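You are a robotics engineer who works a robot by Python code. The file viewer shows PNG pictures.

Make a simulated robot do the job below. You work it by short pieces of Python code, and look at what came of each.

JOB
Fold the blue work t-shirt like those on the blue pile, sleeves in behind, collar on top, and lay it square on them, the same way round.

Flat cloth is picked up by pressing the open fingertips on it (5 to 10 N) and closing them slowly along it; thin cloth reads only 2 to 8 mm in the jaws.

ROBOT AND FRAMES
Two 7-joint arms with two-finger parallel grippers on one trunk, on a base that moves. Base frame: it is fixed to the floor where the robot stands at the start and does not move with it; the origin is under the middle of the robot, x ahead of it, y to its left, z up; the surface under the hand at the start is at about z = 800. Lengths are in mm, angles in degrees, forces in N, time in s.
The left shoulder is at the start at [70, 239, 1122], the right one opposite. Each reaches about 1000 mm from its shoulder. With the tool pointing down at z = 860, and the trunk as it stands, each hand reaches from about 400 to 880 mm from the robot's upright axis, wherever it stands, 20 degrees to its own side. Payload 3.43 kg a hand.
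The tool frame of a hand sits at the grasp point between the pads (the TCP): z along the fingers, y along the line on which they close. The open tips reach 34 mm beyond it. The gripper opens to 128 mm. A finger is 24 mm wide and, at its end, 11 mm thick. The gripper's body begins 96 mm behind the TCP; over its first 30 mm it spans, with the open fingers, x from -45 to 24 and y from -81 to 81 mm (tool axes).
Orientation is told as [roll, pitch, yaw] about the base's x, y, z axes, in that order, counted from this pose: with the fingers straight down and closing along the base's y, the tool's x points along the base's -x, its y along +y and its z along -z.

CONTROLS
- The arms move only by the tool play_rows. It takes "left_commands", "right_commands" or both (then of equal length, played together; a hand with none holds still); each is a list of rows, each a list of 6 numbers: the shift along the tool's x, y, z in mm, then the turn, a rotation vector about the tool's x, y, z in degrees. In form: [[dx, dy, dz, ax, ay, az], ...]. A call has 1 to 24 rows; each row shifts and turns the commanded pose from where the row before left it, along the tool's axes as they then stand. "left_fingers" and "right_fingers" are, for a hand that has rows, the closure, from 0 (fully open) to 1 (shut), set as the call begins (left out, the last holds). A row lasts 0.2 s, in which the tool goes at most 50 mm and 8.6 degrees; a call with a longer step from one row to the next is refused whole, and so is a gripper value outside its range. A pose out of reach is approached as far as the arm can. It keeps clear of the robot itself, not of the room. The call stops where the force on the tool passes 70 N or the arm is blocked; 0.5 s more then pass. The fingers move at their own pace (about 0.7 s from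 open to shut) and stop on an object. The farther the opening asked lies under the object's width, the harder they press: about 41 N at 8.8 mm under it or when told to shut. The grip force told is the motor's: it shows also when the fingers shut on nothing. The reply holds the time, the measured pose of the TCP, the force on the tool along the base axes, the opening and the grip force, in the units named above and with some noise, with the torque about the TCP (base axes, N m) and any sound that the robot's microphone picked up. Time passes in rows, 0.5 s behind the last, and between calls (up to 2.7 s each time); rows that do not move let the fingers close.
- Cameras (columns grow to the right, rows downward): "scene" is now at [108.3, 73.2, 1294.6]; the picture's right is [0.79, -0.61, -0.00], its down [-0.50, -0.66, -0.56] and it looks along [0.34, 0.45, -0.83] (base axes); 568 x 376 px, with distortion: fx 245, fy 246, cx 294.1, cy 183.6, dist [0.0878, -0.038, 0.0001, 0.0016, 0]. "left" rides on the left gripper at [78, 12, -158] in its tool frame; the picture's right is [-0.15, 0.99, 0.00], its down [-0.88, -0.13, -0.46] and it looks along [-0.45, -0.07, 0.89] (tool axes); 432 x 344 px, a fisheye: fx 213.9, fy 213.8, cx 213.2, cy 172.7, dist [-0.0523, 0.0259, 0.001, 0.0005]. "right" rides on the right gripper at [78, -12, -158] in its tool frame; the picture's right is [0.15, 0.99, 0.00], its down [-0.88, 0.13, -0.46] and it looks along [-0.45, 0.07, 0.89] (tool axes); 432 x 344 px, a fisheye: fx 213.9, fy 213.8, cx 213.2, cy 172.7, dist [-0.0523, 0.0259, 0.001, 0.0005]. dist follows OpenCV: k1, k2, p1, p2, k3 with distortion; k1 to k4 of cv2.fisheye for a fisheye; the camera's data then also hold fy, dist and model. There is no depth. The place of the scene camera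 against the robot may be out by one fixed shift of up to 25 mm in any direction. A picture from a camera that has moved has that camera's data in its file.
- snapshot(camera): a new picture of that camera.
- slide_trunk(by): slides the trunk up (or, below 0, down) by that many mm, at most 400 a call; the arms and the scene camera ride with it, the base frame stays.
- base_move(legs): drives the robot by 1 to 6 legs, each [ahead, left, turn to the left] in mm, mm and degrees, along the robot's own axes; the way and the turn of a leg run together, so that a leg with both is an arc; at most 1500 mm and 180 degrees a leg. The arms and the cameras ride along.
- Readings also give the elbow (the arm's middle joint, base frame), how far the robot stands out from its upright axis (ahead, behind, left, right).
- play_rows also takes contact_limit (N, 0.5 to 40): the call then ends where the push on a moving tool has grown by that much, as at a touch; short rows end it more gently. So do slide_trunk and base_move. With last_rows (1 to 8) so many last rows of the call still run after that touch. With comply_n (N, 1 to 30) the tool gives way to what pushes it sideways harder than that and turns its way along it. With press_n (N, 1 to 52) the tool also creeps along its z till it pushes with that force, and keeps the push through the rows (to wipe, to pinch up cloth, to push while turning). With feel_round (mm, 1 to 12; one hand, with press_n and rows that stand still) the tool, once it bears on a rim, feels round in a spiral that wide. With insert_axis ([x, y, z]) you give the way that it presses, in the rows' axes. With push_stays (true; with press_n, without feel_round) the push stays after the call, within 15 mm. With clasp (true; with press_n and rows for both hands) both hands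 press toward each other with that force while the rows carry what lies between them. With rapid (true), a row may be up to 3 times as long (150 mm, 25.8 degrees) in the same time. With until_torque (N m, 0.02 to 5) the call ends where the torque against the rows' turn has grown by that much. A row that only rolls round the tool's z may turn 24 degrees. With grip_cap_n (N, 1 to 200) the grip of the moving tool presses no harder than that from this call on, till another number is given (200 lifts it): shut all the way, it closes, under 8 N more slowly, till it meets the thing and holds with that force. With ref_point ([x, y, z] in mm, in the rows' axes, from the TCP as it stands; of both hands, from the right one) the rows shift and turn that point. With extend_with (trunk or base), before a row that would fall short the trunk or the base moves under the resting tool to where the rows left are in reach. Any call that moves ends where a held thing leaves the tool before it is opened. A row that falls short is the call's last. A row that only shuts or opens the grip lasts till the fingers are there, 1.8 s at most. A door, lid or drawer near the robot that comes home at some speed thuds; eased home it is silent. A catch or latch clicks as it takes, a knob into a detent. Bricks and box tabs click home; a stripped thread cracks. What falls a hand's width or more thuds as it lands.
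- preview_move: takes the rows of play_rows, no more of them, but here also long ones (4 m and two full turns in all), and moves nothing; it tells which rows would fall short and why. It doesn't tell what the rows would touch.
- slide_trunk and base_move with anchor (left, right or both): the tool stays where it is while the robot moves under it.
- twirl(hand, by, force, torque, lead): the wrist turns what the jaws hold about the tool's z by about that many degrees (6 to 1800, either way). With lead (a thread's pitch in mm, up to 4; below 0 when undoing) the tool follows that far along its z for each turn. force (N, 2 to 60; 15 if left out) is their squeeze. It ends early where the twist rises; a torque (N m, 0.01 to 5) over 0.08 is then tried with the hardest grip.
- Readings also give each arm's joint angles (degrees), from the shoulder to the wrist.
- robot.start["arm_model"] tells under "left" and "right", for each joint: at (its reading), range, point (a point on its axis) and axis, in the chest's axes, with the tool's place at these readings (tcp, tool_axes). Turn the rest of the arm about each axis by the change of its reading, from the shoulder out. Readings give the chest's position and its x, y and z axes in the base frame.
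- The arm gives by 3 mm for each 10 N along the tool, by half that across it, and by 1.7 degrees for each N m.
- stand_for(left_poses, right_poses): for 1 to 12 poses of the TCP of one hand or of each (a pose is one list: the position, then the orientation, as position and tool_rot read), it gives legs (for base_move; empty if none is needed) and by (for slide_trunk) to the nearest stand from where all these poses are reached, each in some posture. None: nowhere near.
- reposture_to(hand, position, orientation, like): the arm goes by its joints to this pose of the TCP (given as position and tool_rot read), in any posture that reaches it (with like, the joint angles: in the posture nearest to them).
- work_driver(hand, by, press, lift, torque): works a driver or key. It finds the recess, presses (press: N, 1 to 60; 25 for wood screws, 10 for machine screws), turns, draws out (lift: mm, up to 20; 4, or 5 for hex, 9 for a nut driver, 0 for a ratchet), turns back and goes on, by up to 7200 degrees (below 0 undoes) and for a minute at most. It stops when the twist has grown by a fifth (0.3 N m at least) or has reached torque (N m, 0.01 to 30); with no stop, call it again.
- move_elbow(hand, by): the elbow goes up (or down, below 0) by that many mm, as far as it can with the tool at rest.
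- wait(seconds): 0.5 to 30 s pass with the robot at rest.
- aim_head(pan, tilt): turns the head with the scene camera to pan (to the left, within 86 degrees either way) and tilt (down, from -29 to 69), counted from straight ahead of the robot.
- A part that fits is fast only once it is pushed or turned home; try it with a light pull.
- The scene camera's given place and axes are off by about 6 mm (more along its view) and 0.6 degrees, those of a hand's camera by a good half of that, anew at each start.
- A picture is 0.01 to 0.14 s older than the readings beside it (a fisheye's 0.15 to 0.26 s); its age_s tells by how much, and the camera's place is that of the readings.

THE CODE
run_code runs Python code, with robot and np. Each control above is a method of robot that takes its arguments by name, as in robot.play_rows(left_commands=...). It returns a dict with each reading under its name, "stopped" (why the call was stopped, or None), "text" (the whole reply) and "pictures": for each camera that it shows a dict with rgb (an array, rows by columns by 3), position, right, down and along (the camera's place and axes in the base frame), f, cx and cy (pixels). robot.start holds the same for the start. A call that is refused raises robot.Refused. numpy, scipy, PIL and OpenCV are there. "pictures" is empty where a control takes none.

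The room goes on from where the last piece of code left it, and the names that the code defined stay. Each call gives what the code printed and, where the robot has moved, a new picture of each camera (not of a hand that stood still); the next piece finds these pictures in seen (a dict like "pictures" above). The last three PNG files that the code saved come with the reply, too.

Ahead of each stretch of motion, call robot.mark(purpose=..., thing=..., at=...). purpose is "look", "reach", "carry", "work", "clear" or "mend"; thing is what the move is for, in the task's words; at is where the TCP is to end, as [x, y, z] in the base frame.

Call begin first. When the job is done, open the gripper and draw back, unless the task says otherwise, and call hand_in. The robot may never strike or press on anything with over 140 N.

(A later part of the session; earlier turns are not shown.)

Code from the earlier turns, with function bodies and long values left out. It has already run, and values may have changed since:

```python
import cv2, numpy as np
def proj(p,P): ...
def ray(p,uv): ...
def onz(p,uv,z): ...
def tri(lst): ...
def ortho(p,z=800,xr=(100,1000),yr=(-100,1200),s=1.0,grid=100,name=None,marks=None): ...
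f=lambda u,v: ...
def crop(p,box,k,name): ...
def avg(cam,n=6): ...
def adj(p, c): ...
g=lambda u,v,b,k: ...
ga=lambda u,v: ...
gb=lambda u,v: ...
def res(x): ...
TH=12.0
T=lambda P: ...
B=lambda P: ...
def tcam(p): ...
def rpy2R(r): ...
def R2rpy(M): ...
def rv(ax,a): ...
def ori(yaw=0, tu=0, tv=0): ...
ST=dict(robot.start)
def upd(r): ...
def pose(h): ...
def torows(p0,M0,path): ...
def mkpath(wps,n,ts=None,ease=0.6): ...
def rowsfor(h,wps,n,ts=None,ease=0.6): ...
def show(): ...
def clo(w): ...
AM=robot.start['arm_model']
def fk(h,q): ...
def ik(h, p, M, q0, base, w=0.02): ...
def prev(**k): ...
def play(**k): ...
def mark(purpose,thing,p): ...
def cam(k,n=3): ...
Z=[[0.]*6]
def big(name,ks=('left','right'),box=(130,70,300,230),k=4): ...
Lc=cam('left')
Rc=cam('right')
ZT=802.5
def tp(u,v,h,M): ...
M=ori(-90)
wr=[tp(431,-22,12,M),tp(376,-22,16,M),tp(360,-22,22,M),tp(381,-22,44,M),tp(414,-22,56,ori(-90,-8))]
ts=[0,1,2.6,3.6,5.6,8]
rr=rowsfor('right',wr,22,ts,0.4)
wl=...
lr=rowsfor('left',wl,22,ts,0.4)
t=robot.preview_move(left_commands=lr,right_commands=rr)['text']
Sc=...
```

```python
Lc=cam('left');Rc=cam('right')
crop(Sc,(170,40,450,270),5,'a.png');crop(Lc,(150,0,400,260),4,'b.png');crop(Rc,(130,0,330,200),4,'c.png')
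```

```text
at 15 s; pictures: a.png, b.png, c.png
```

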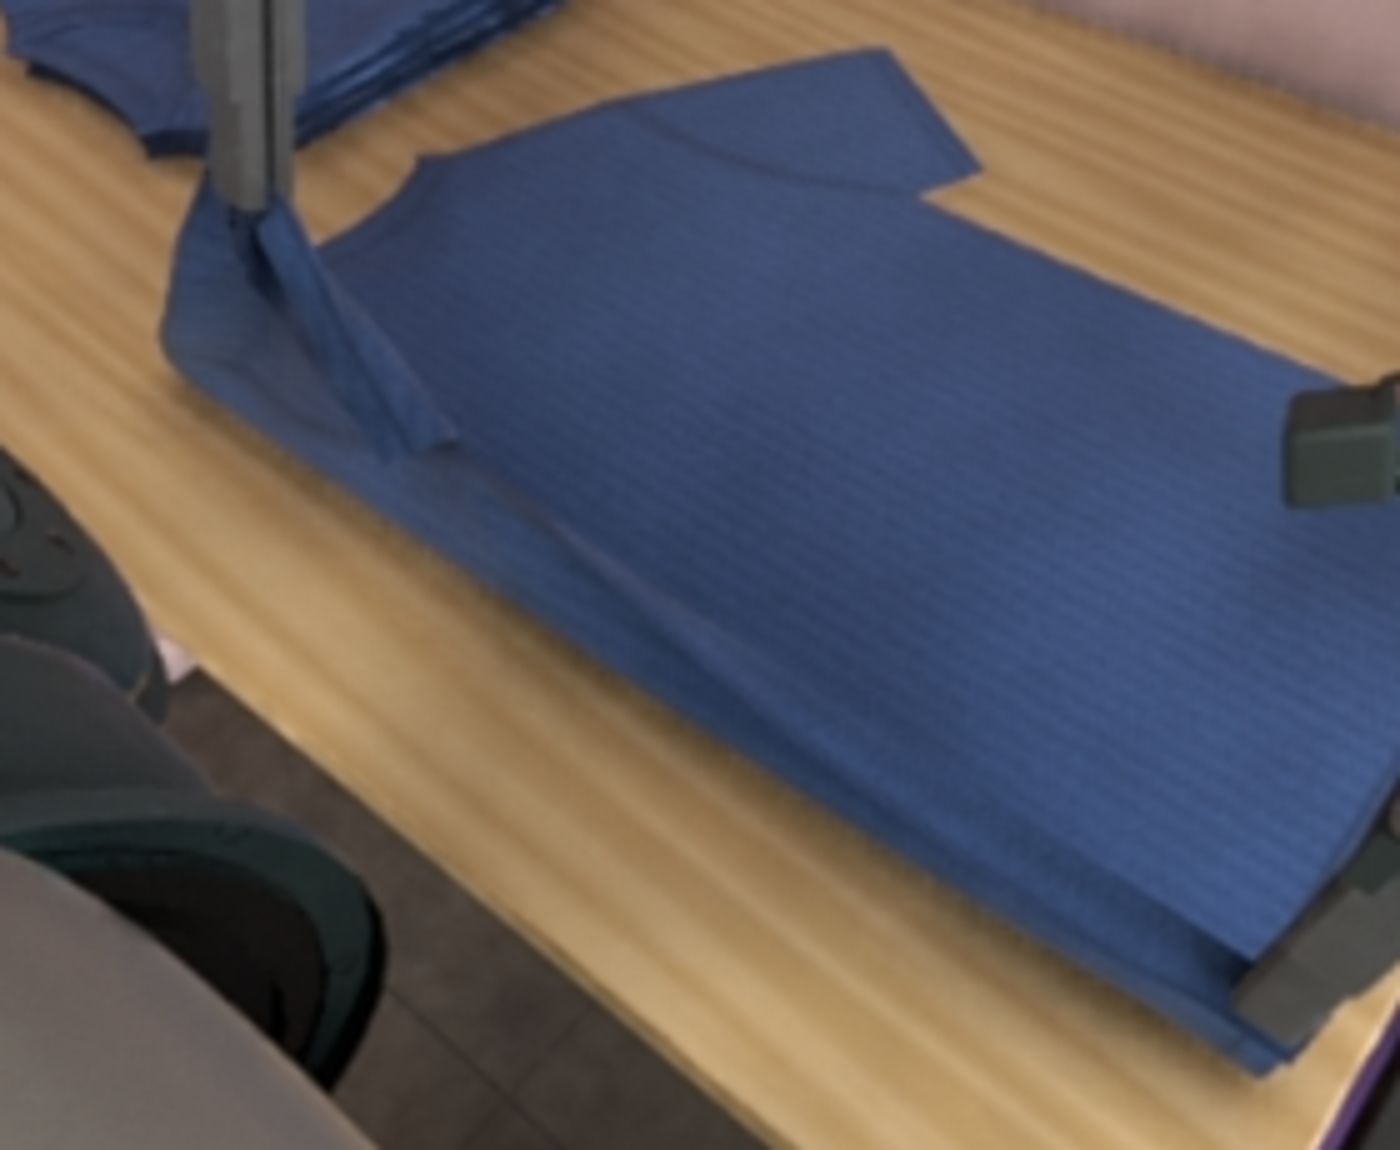

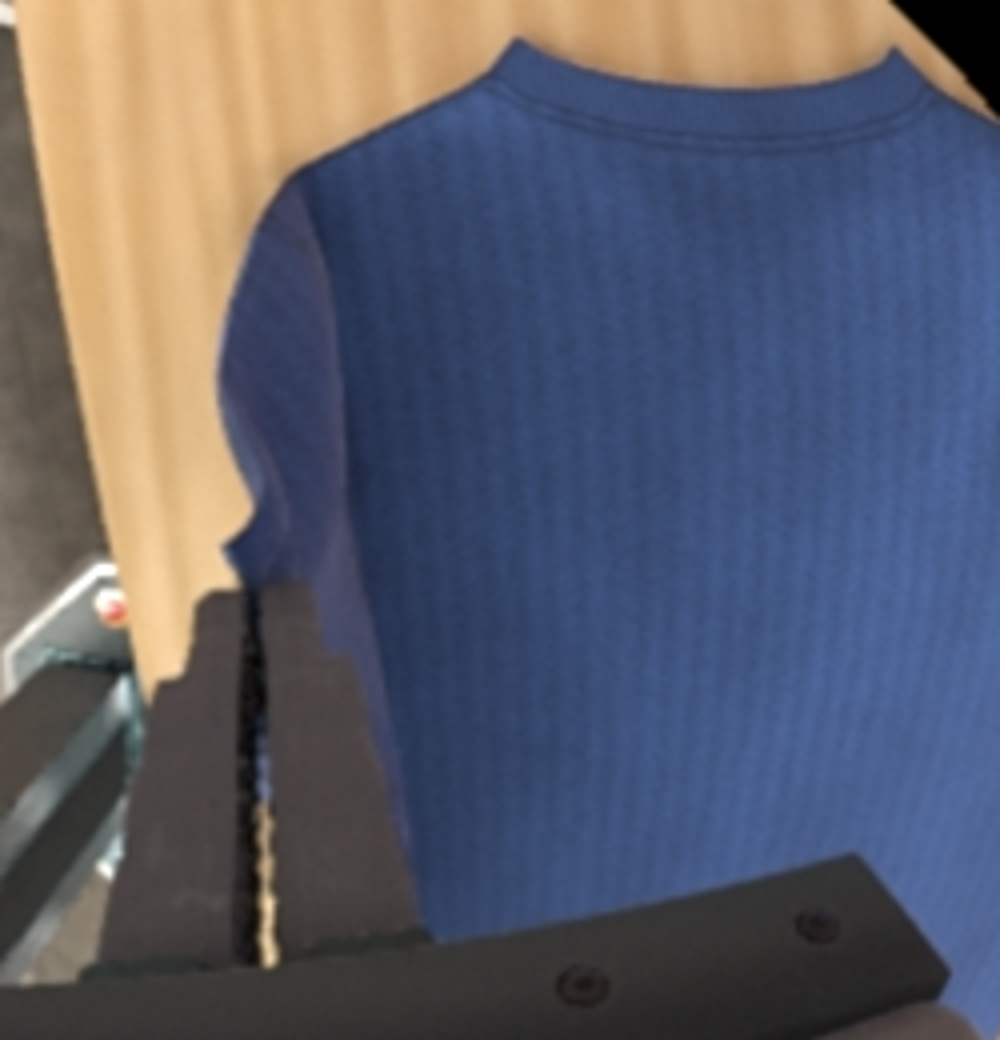

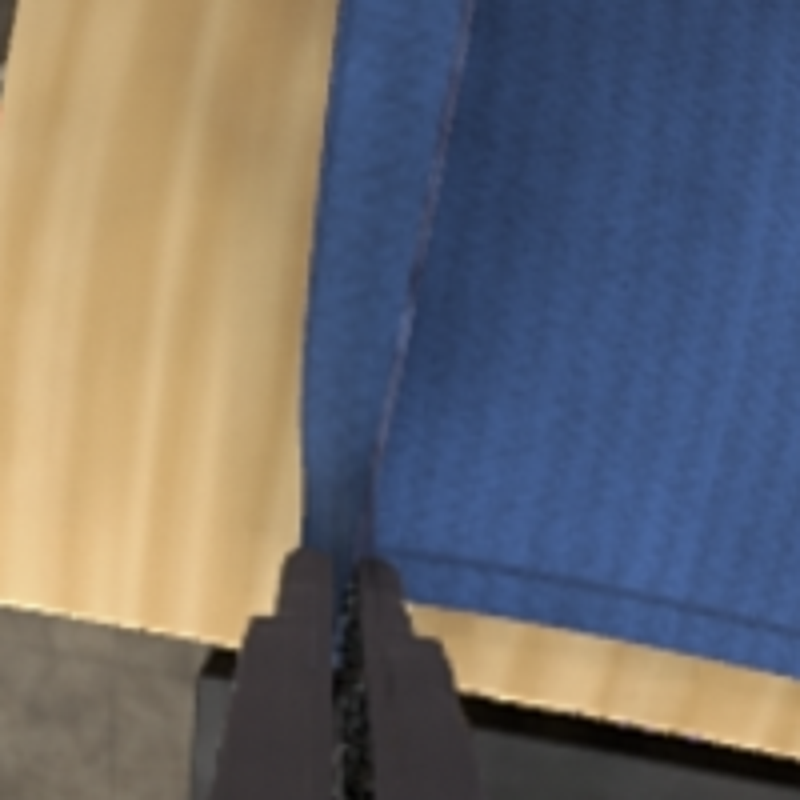

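```python
wl=[tp(500,490,140,ori(-90,-24)),tp(575,491,75,ori(-90,-32)),tp(602,492,20,ori(-90,-38))]
wr=[tp(447,-22,52,ori(-90,-20)),tp(473,-22,34,ori(-90,-31)),tp(484,-22,18,ori(-90,-38))]
ts=[0,1,2,2.7]
lr=rowsfor('left',wl,13,ts,0.5);rr=rowsfor('right',wr,13,ts,0.5)
t=robot.preview_move(left_commands=lr,right_commands=rr)['text'];print(t)
def look(xr=(240,1000),yr=(-120,800),box=(170,40,500,270)):
    global Sc
    Sc=cam('scene',5);ortho(Sc,z=806,xr=xr,yr=yr,s=1.4,grid=50,name='a.png');crop(Sc,box,4,'b.png')
if 'every row' in t:
    mark('work','blue work t-shirt: fold the near side in',wl[-1][0])
    r=play(left_commands=lr,right_commands=rr);show();look()
```

```text
left hand would fall short: row 13 (row 13: joint 1 at its end (1 is at the shoulder); short by 7.0 mm and 1.0 degrees; another posture of the arm reaches the last pose; with extend_with the robot looks for a place from which the rows are in reach)
at 15 s; pictures: scene
```

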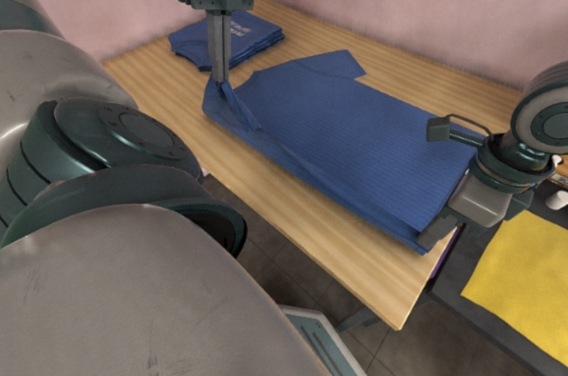

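```python
def curbase():
    b=T(list(ST['robot x, y, heading'][:2])+[0]); return (b[0],b[1],ST['robot x, y, heading'][2]-TH,ST['chest position'][2])
def family(h,p,M,base,n=60,seed=0):
    rs=np.random.RandomState(seed); rg=np.array(AM[h]['range']); out=[]
    for i in range(n):
        q,e,pts=ik(h,p,M,rs.uniform(rg[:,0],rg[:,1]),base,w=0.003)
        if e<1: out.append((q,pts))
    out.sort(key=lambda a:(np.sign(a[0][5]),a[1][3][2])); return out
for nm,(p,M) in [('now',pose('left')),('end',wl[-1])]:
    print(nm)
    for q,pts in family('left',p,M,curbase(),40): print(np.round(q),np.round(pts[3]))
for a in(-20,-25,-30):
    w=[tp(500,490,140,ori(-90,-18)),tp(575,491,75,ori(-90,(a-18)/2)),tp(602,492,20,ori(-90,a))]
    print(a,robot.preview_move(left_commands=rowsfor('left',w,13,ts,0.5))['text'])
```

```text
now
[  79.    6.   64.  117. -110. -112.  154.] [ 544.  200. 1056.]
[  79.    6.   64.  117. -110. -112.  154.] [ 544.  200. 1056.]
[  79.    6.   64.  117. -110. -112.  154.] [ 544.  200. 1056.]
[  79.    6.   64.  117. -110. -112.  154.] [ 544.  200. 1056.]
[  79.    6.   64.  117. -110. -112.  154.] [ 544.  200. 1056.]
[ 27. 110. -28. 117. 114. -98. -61.] [ 172.  625. 1253.]
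[ 27. 111. -28. 117. 115. -97. -61.] [ 172.  623. 1257.]
[ 130.    3.  110.  117. -143.  -58. -169.] [ 454.  200. 1391.]
[ 130.    3.  110.  117. -143.  -58. -169.] [ 454.  200. 1391.]
[ -6. 144. -36. 117. 141. -59. -91.] [ 237.  466. 1453.]
[ 167.   29.  140.  117.  152.  -53. -102.] [ 270.  415. 1474.]
[ 79.   6.  64. 117.  70. 112. -26.] [ 544.  200. 1056.]
[ 79.   6.  64. 117.  70. 112. -26.] [ 544.  200. 1056.]
[ 79.   6.  64. 117.  70. 112. -26.] [ 544.  200. 1056.]
[ 85.   3.  70. 117.  68. 104. -23.] [ 547.  181. 1099.]
[102.  -1.  85. 117.  60.  85. -13.] [ 533.  156. 1218.]
[115.  -1.  96. 117.  52.  72.  -4.] [ 506.  163. 1302.]
[117.  -0.  98. 117.  50.  70.  -3.] [ 500.  166. 1315.]
[ 10. 126. -28. 117. -57.  79. 109.] [ 184.  570. 1361.]
[137.   6. 116. 117.  28.  53.  21.] [ 424.  227. 1425.]
[ -4. 141. -34. 117. -42.  61.  93.] [ 227.  482. 1444.]
[ -6. 144. -36. 117. -39.  59.  89.] [ 237.  466. 1453.]
[ -6. 144. -36. 117. -39.  59.  89.] [ 237.  466. 1453.]
[ -6. 144. -36. 117. -39.  59.  89.] [ 237.  466. 1453.]
[ -6. 144. -36. 117. -39.  59.  89.] [ 237.  466. 1453.]
[ -6. 144. -36. 117. -39.  59.  89.] [ 237.  466. 1453.]
[149.  13. 126. 117.   8.  48.  41.] [ 367.  289. 1466.]
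[151.  14. 128. 117.   4.  47.  45.] [ 356.  302. 1471.]
[167.  29. 140. 117. -28.  53.  78.] [ 270.  415. 1474.]
[156.  19. 132. 117.  -7.  47.  57.] [ 327.  338. 1479.]
end
[  78.   11.   84.   55. -108. -112. -150.] [ 541.  242. 1041.]
[  87.   11.  101.   55. -124. -102. -145.] [ 547.  243. 1093.]
[  92.   58. -112.   55.  108. -112.  -82.] [ 441.  504. 1119.]
[  92.   58. -112.   55.  108. -112.  -82.] [ 441.  504. 1119.]
[  92.   58. -112.   55.  108. -112.  -82.] [ 441.  504. 1119.]
[  92.   58. -112.   55.  108. -112.  -82.] [ 441.  504. 1120.]
[ 78.  11.  84.  55.  72. 112.  30.] [ 541.  242. 1041.]
[ 78.  11.  84.  55.  72. 112.  30.] [ 541.  242. 1041.]
[ 78.  11.  84.  55.  72. 112.  30.] [ 541.  242. 1041.]
[ 78.  11.  84.  55.  72. 112.  30.] [ 541.  242. 1041.]
[ 78.  11.  84.  55.  72. 112.  30.] [ 541.  242. 1041.]
[ 78.  11.  84.  55.  72. 112.  30.] [ 541.  242. 1041.]
[ 78.  11.  84.  55.  72. 112.  30.] [ 541.  242. 1041.]
[ 84.  11.  95.  55.  61. 106.  33.] [ 546.  241. 1076.]
[ 89.  12. 105.  55.  52. 100.  37.] [ 548.  246. 1106.]
[ 90.  12. 108.  55.  49.  99.  38.] [ 548.  248. 1115.]
[ 105.   52. -144.   55.  -54.  101.   92.] [ 459.  478. 1170.]
[ 105.   52. -144.   55.  -54.  101.   92.] [ 459.  478. 1170.]
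[ 105.   52. -144.   55.  -54.  101.   92.] [ 459.  478. 1170.]
[101.  19. 134.  55.  23.  89.  51.] [ 539.  291. 1181.]
[104.  22. 142.  55.  14.  88.  56.] [ 533.  310. 1195.]
[105.  22. 144.  55.  12.  88.  57.] [ 531.  315. 1198.]
[105.  22. 144.  55.  12.  88.  57.] [ 531.  315. 1198.]
-20 every row is in reach
-25 every row is in reach
-30 every row is in reach
at 15 s; pictures: scene
```

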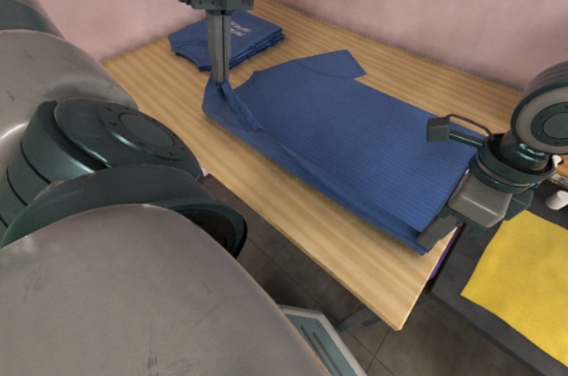

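```python
wl=[tp(500,490,140,ori(-90,-18)),tp(575,491,75,ori(-90,-23)),tp(602,492,18,ori(-90,-28))]
lr=rowsfor('left',wl,13,ts,0.5)
t=robot.preview_move(left_commands=lr,right_commands=rr)['text'];print(t)
if 'every row' in t:
    mark('work','blue work t-shirt: fold the near side in',wl[-1][0])
    r=play(left_commands=lr,right_commands=rr);show();look()
```

```text
every row is in reach
left T [617.8 491.8 850.1] rpy [-27.9   0.2 -89.9] F [ 0.4 -1.  -0.4] open 3.4 grip 28.9 elb [ 423.5  506.  1219. ] q [-61. 125.  24.  70. 127. -87. -83.]
right T [504.5 -22.2 847.3] rpy [-37.8   0.  -90.2] F [-0.9 -0.6 -1. ] open 3.8 grip 40.9 elb [ 445.  -291.9 1091. ] q [ 87.  -2. -99.  69. -58. 100. -31.]
t 18.6 stopped None base [0.6 1.9] -12.3 chest z 1121.3
at 19 s; pictures: scene, right, left, a.png, b.png
```

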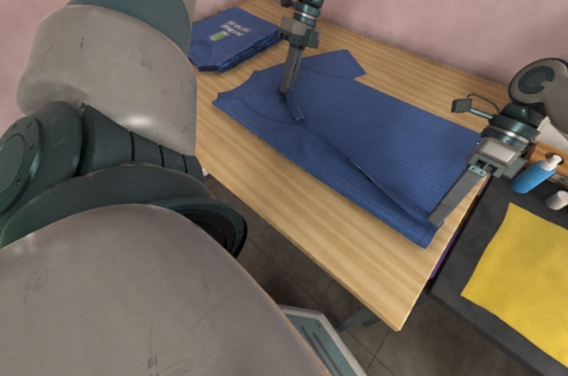

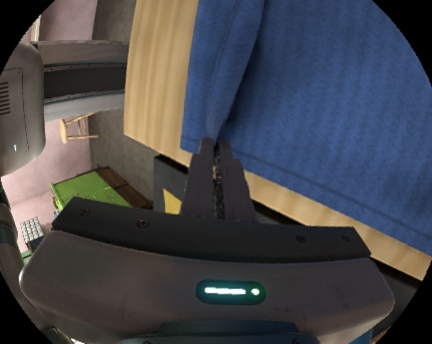

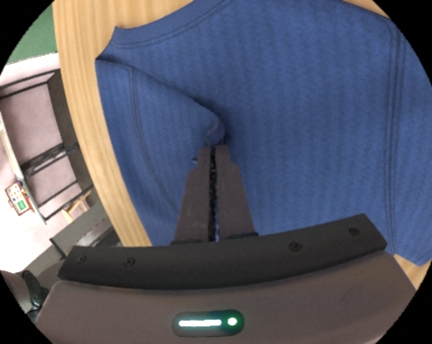

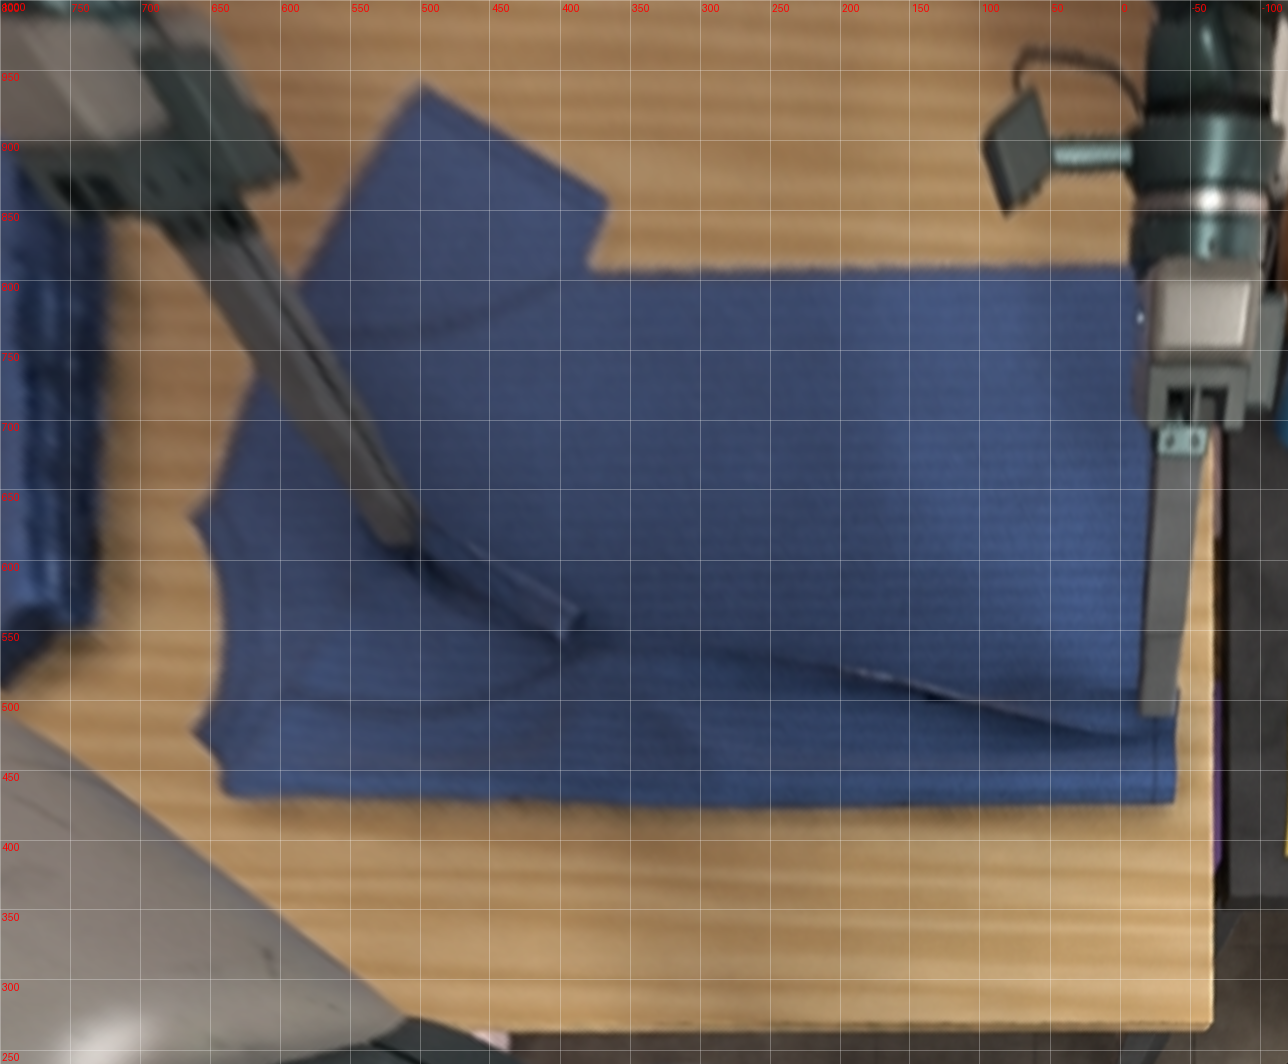

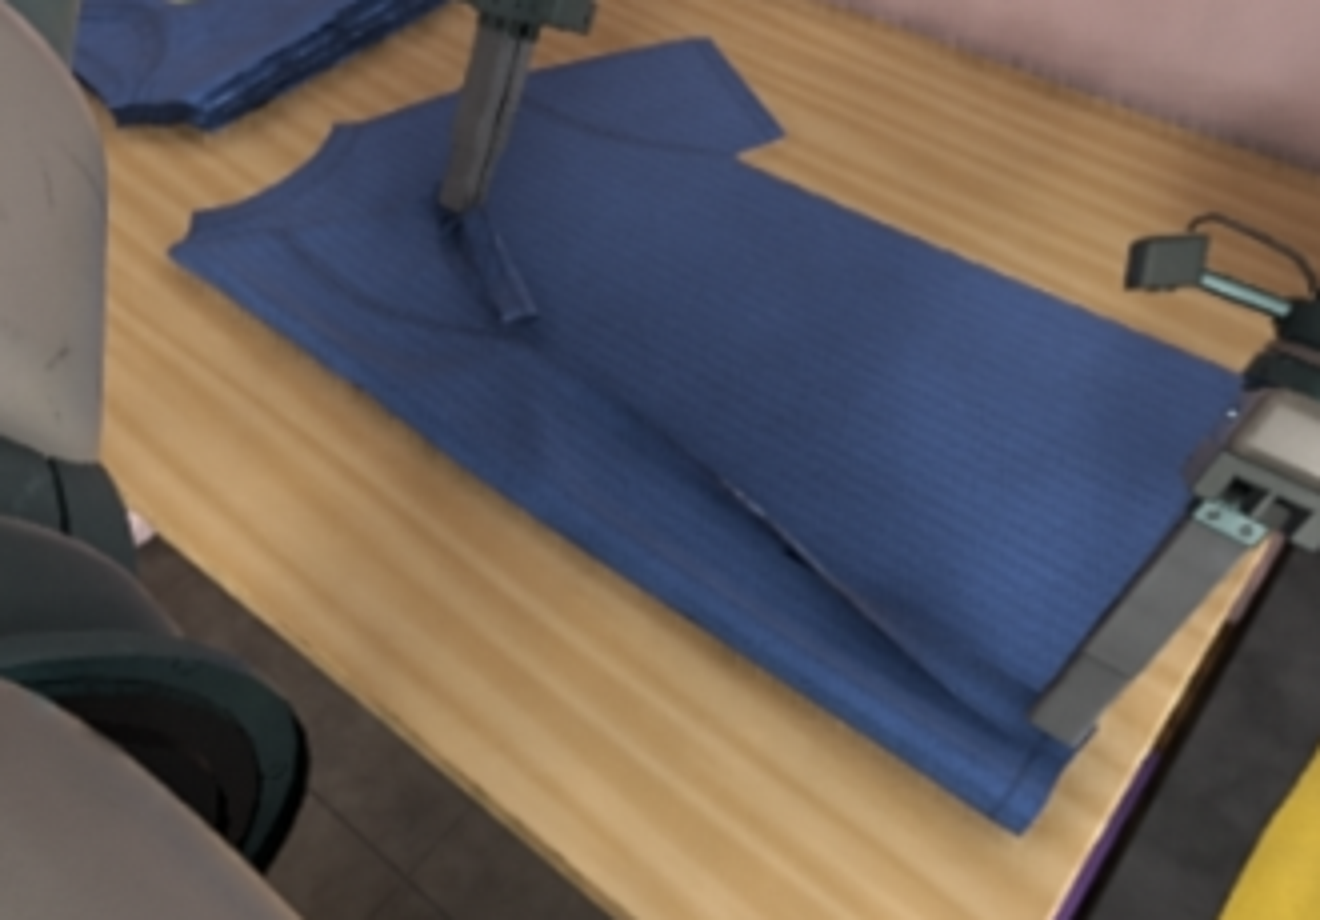

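```python
Lc=cam('left');Rc=cam('right')
ortho(Lc,z=806,xr=(380,850),yr=(330,720),s=2.2,grid=20,name='a.png');ortho(Rc,z=806,xr=(380,850),yr=(-100,250),s=2.2,grid=20,name='b.png');
```

```text
at 19 s; pictures: a.png, b.png
```

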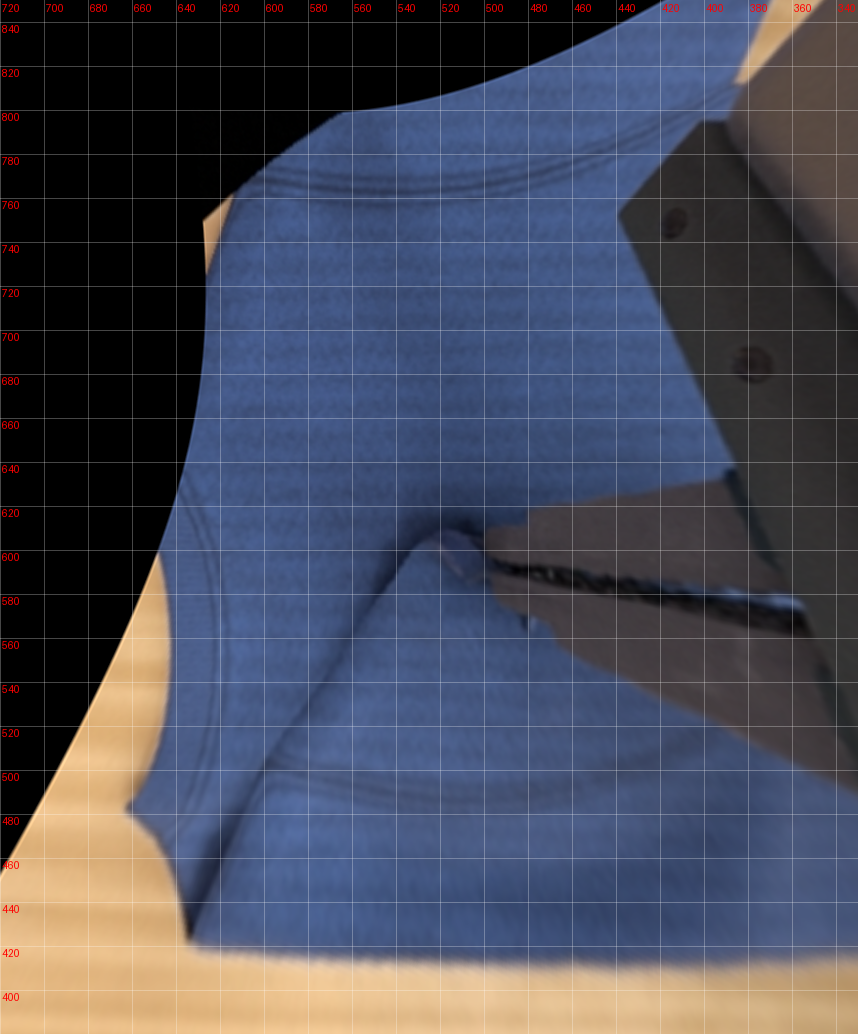

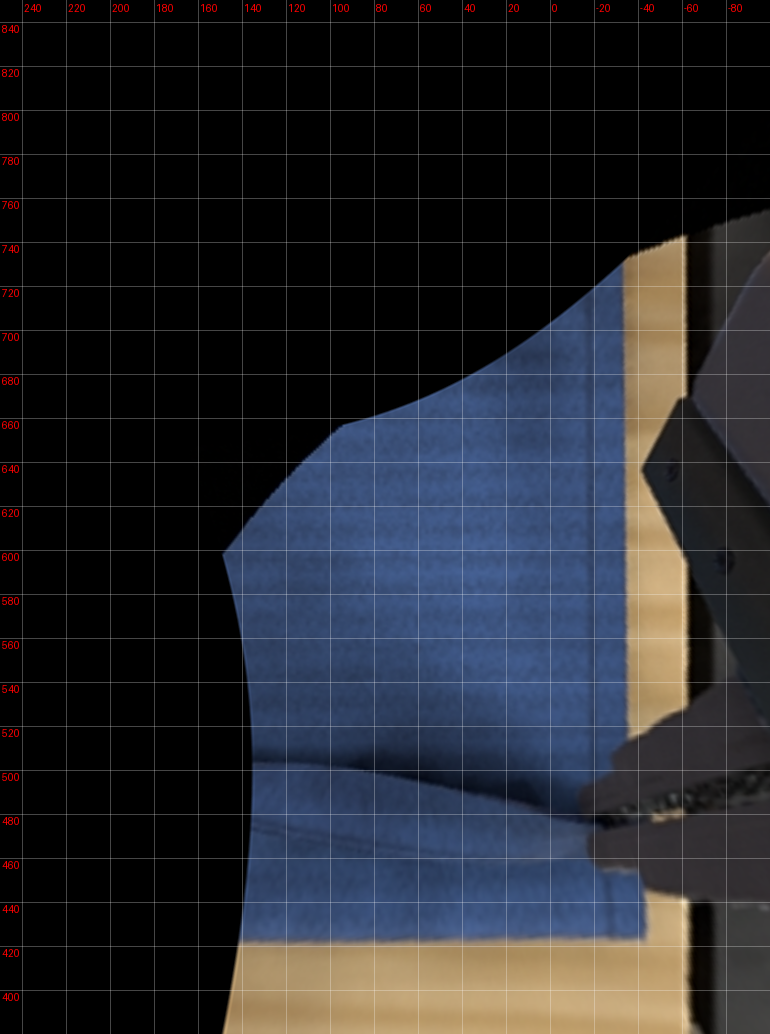

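```python
wl=[tp(604,492,20,ori(-90,-26)),tp(622,491,22,ori(-90,-17)),tp(660,490,24,ori(-90,-6))]
wr=[tp(487,-22,22,ori(-90,-36)),tp(505,-22,24,ori(-90,-24)),tp(545,-22,24,ori(-90,-8))]
ts=[0,1.2,2,3]
lr=rowsfor('left',wl,10,ts,0.3);rr=rowsfor('right',wr,10,ts,0.3)
t=robot.preview_move(left_commands=lr,right_commands=rr)['text'];print(t)
if 'every row' in t:
    mark('clear','blue work t-shirt: let go of the near side',wl[-1][0])
    r=play(left_commands=lr,right_commands=rr,left_fingers=clo(30),right_fingers=clo(30));show();look()
```

```text
every row is in reach
left T [663.3 490.3 860.7] rpy [ -6.2  -0.1 -90. ] F [ 0.1 -0.2 -0.3] open 30.2 grip 0.1 elb [ 378.   542.3 1235. ] q [-51. 119.  24.  81. 116. -70. -75.]
right T [550.3 -21.8 859.4] rpy [ -8.2   0.  -90.1] F [-0.5 -0.3  0.2] open 29.8 grip 0.1 elb [ 439.7 -326.6 1154. ] q [  95.    3. -101.   87.  -77.   82.  -20.]
t 22.0 stopped None base [0.6 1.9] -12.3 chest z 1122.3
at 22 s; pictures: scene, right, left, a.png, b.png
```

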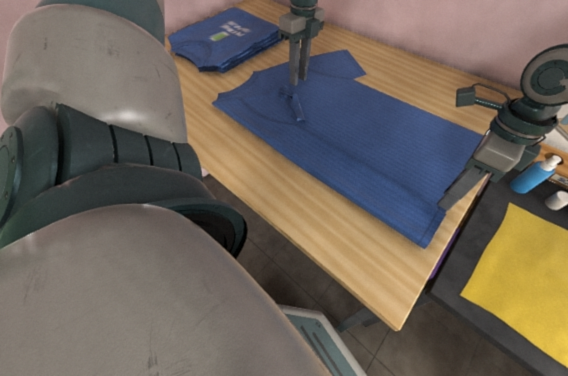

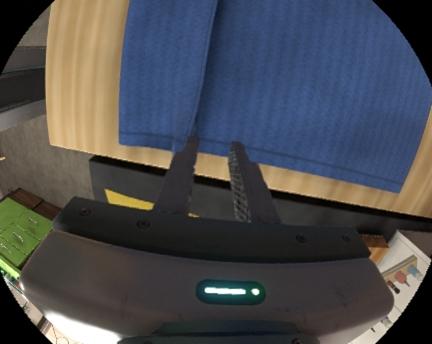

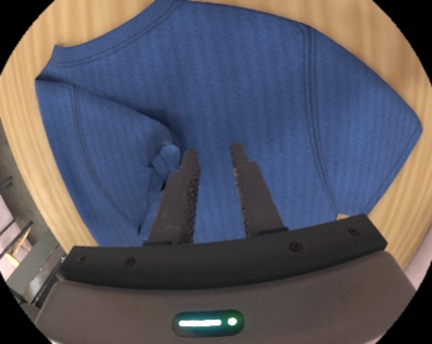

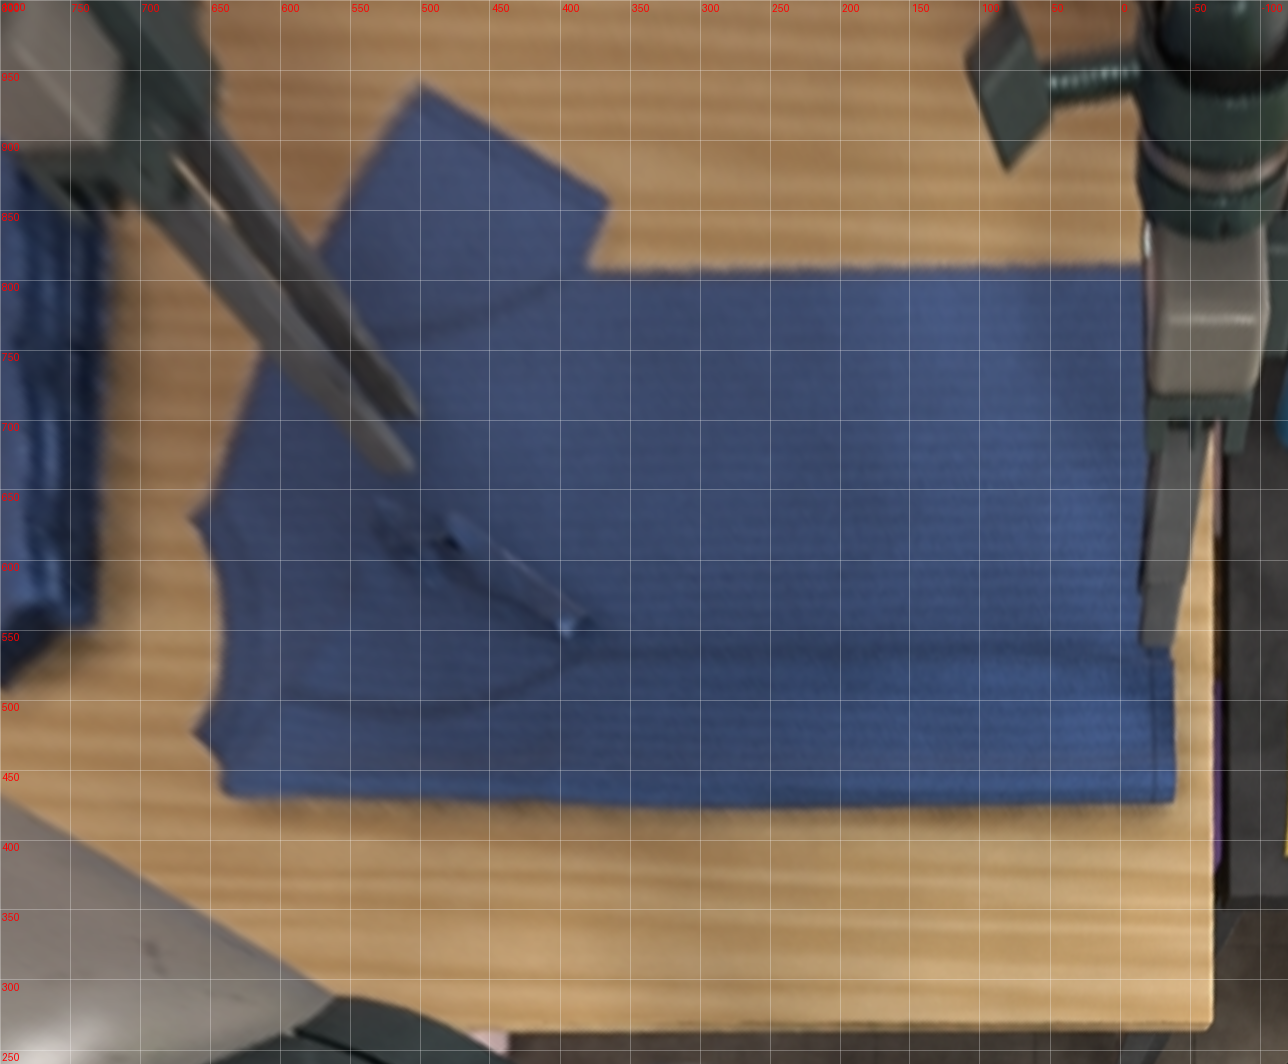

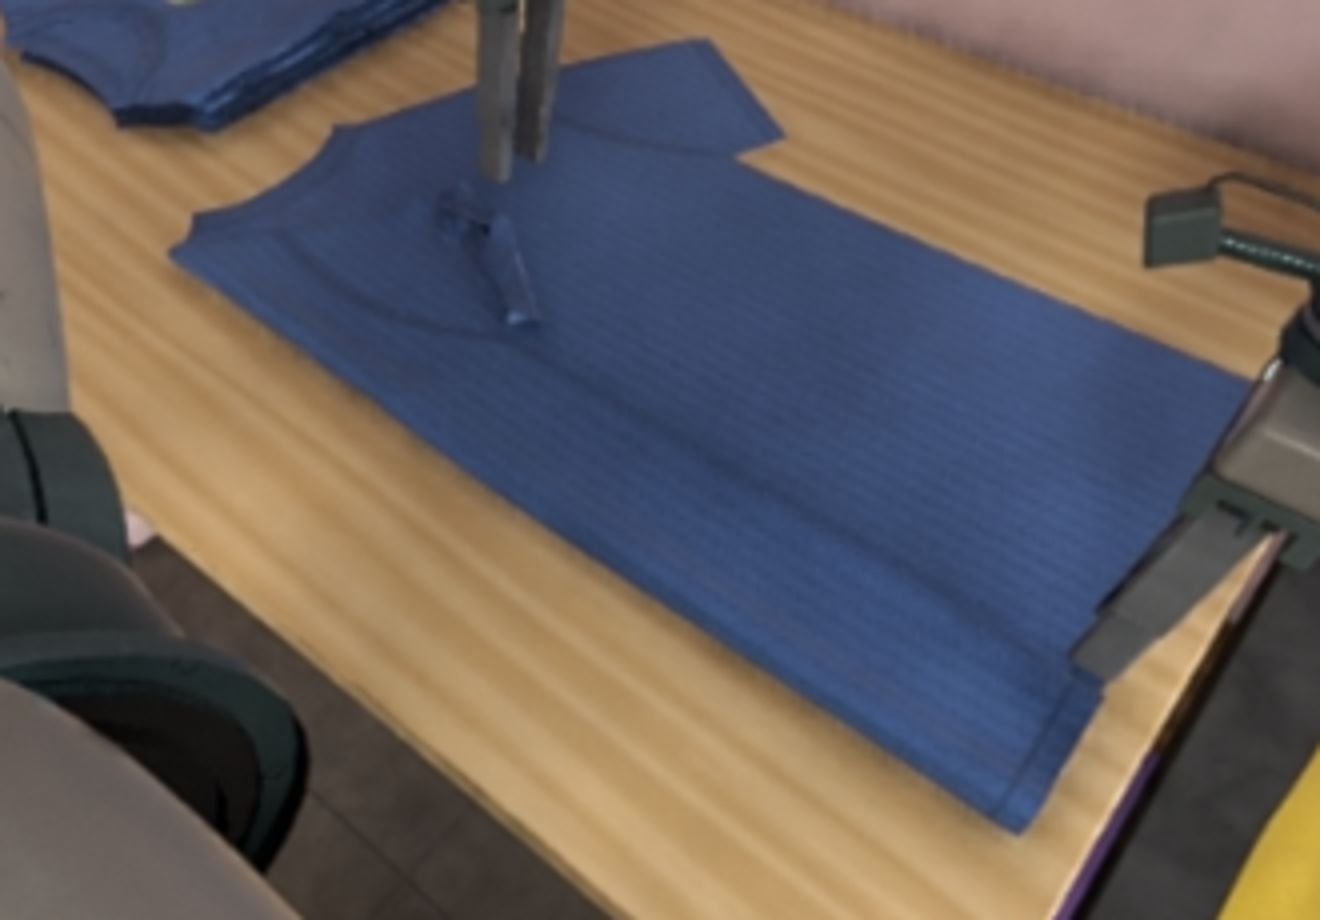

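```python
Lc=cam('left',5);Rc=cam('right')
crop(Lc,(90,90,230,250),7,'a.png');crop(Sc,(265,70,325,135),14,'b.png');crop(Rc,(110,60,270,200),6,'c.png')
```

```text
at 22 s; pictures: a.png, b.png, c.png
```

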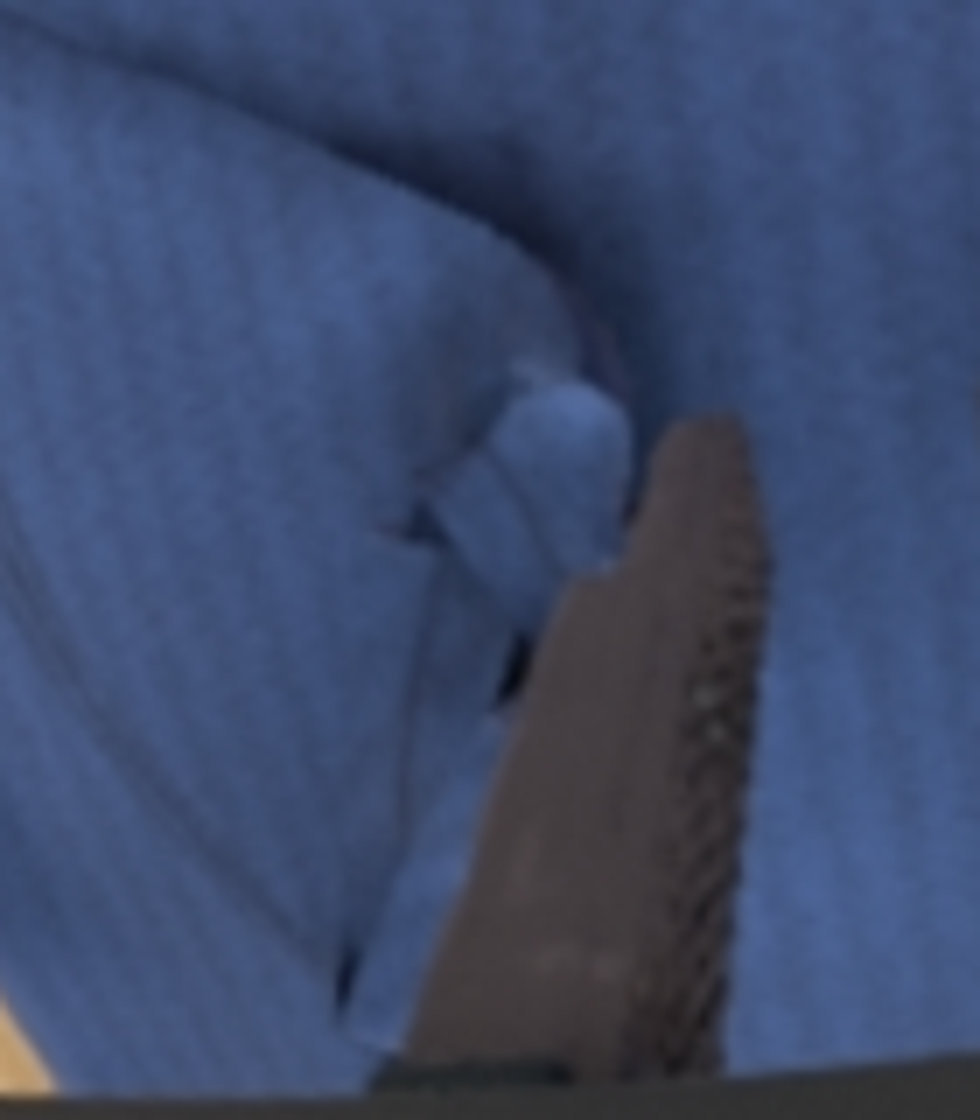

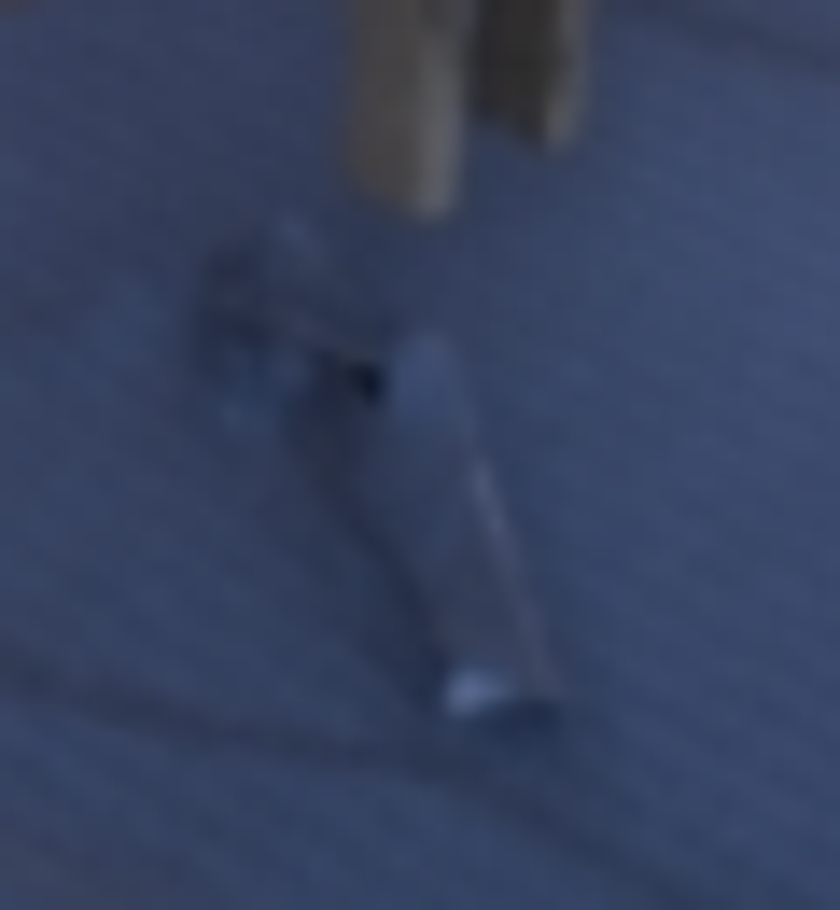

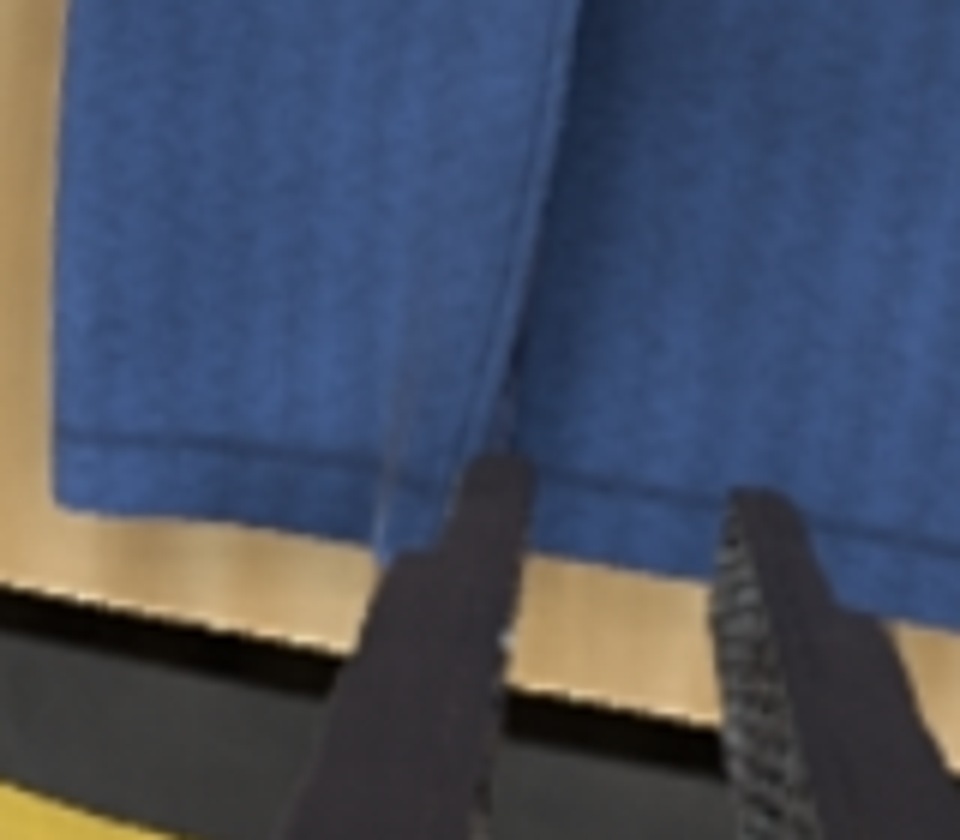

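```python
Ms=ori(-40)
wl=[tp(625,487,46,ori(-78)),tp(562,486,36,ori(-48)),tp(553,482,9,Ms),tp(570,470,6,Ms),tp(655,412,6,Ms),tp(680,400,30,Ms)]
ts=[0,1,2.6,3.6,4.3,7.2,8.2]
lr=rowsfor('left',wl,22,ts,0.2)
rr=rowsfor('right',[tp(580,-20,32,ori(-90)),tp(630,-10,70,ori(-90))],8)+Z*14
t=robot.preview_move(left_commands=lr,right_commands=rr)['text'];print(t)
if 'every row' in t:
    mark('mend','blue work t-shirt: smooth the near cuff',wl[-1][0])
    r=play(left_commands=lr,right_commands=rr,left_fingers=clo(48));show();look()
```

```text
every row is in reach
left T [679.8 399.9 866.4] rpy [  0.1  -0.1 -40.1] F [ 0.3 -0.3 -0.5] open 48.3 grip 0.0 elb [ 396.9  515.7 1261. ] q [-50. 124.  24.  92. 113. -60. -11.]
right T [630.   -9.9 906.6] rpy [ -0.3   0.  -90.1] F [-1.4 -0.4 -0.5] open 29.8 grip 0.0 elb [ 442.7 -293.4 1179. ] q [ 98.  -2. -99.  74. -79.  83. -28.]
t 26.9 stopped None base [0.6 1.9] -12.3 chest z 1121.5
at 27 s; pictures: scene, right, left, a.png, b.png
```

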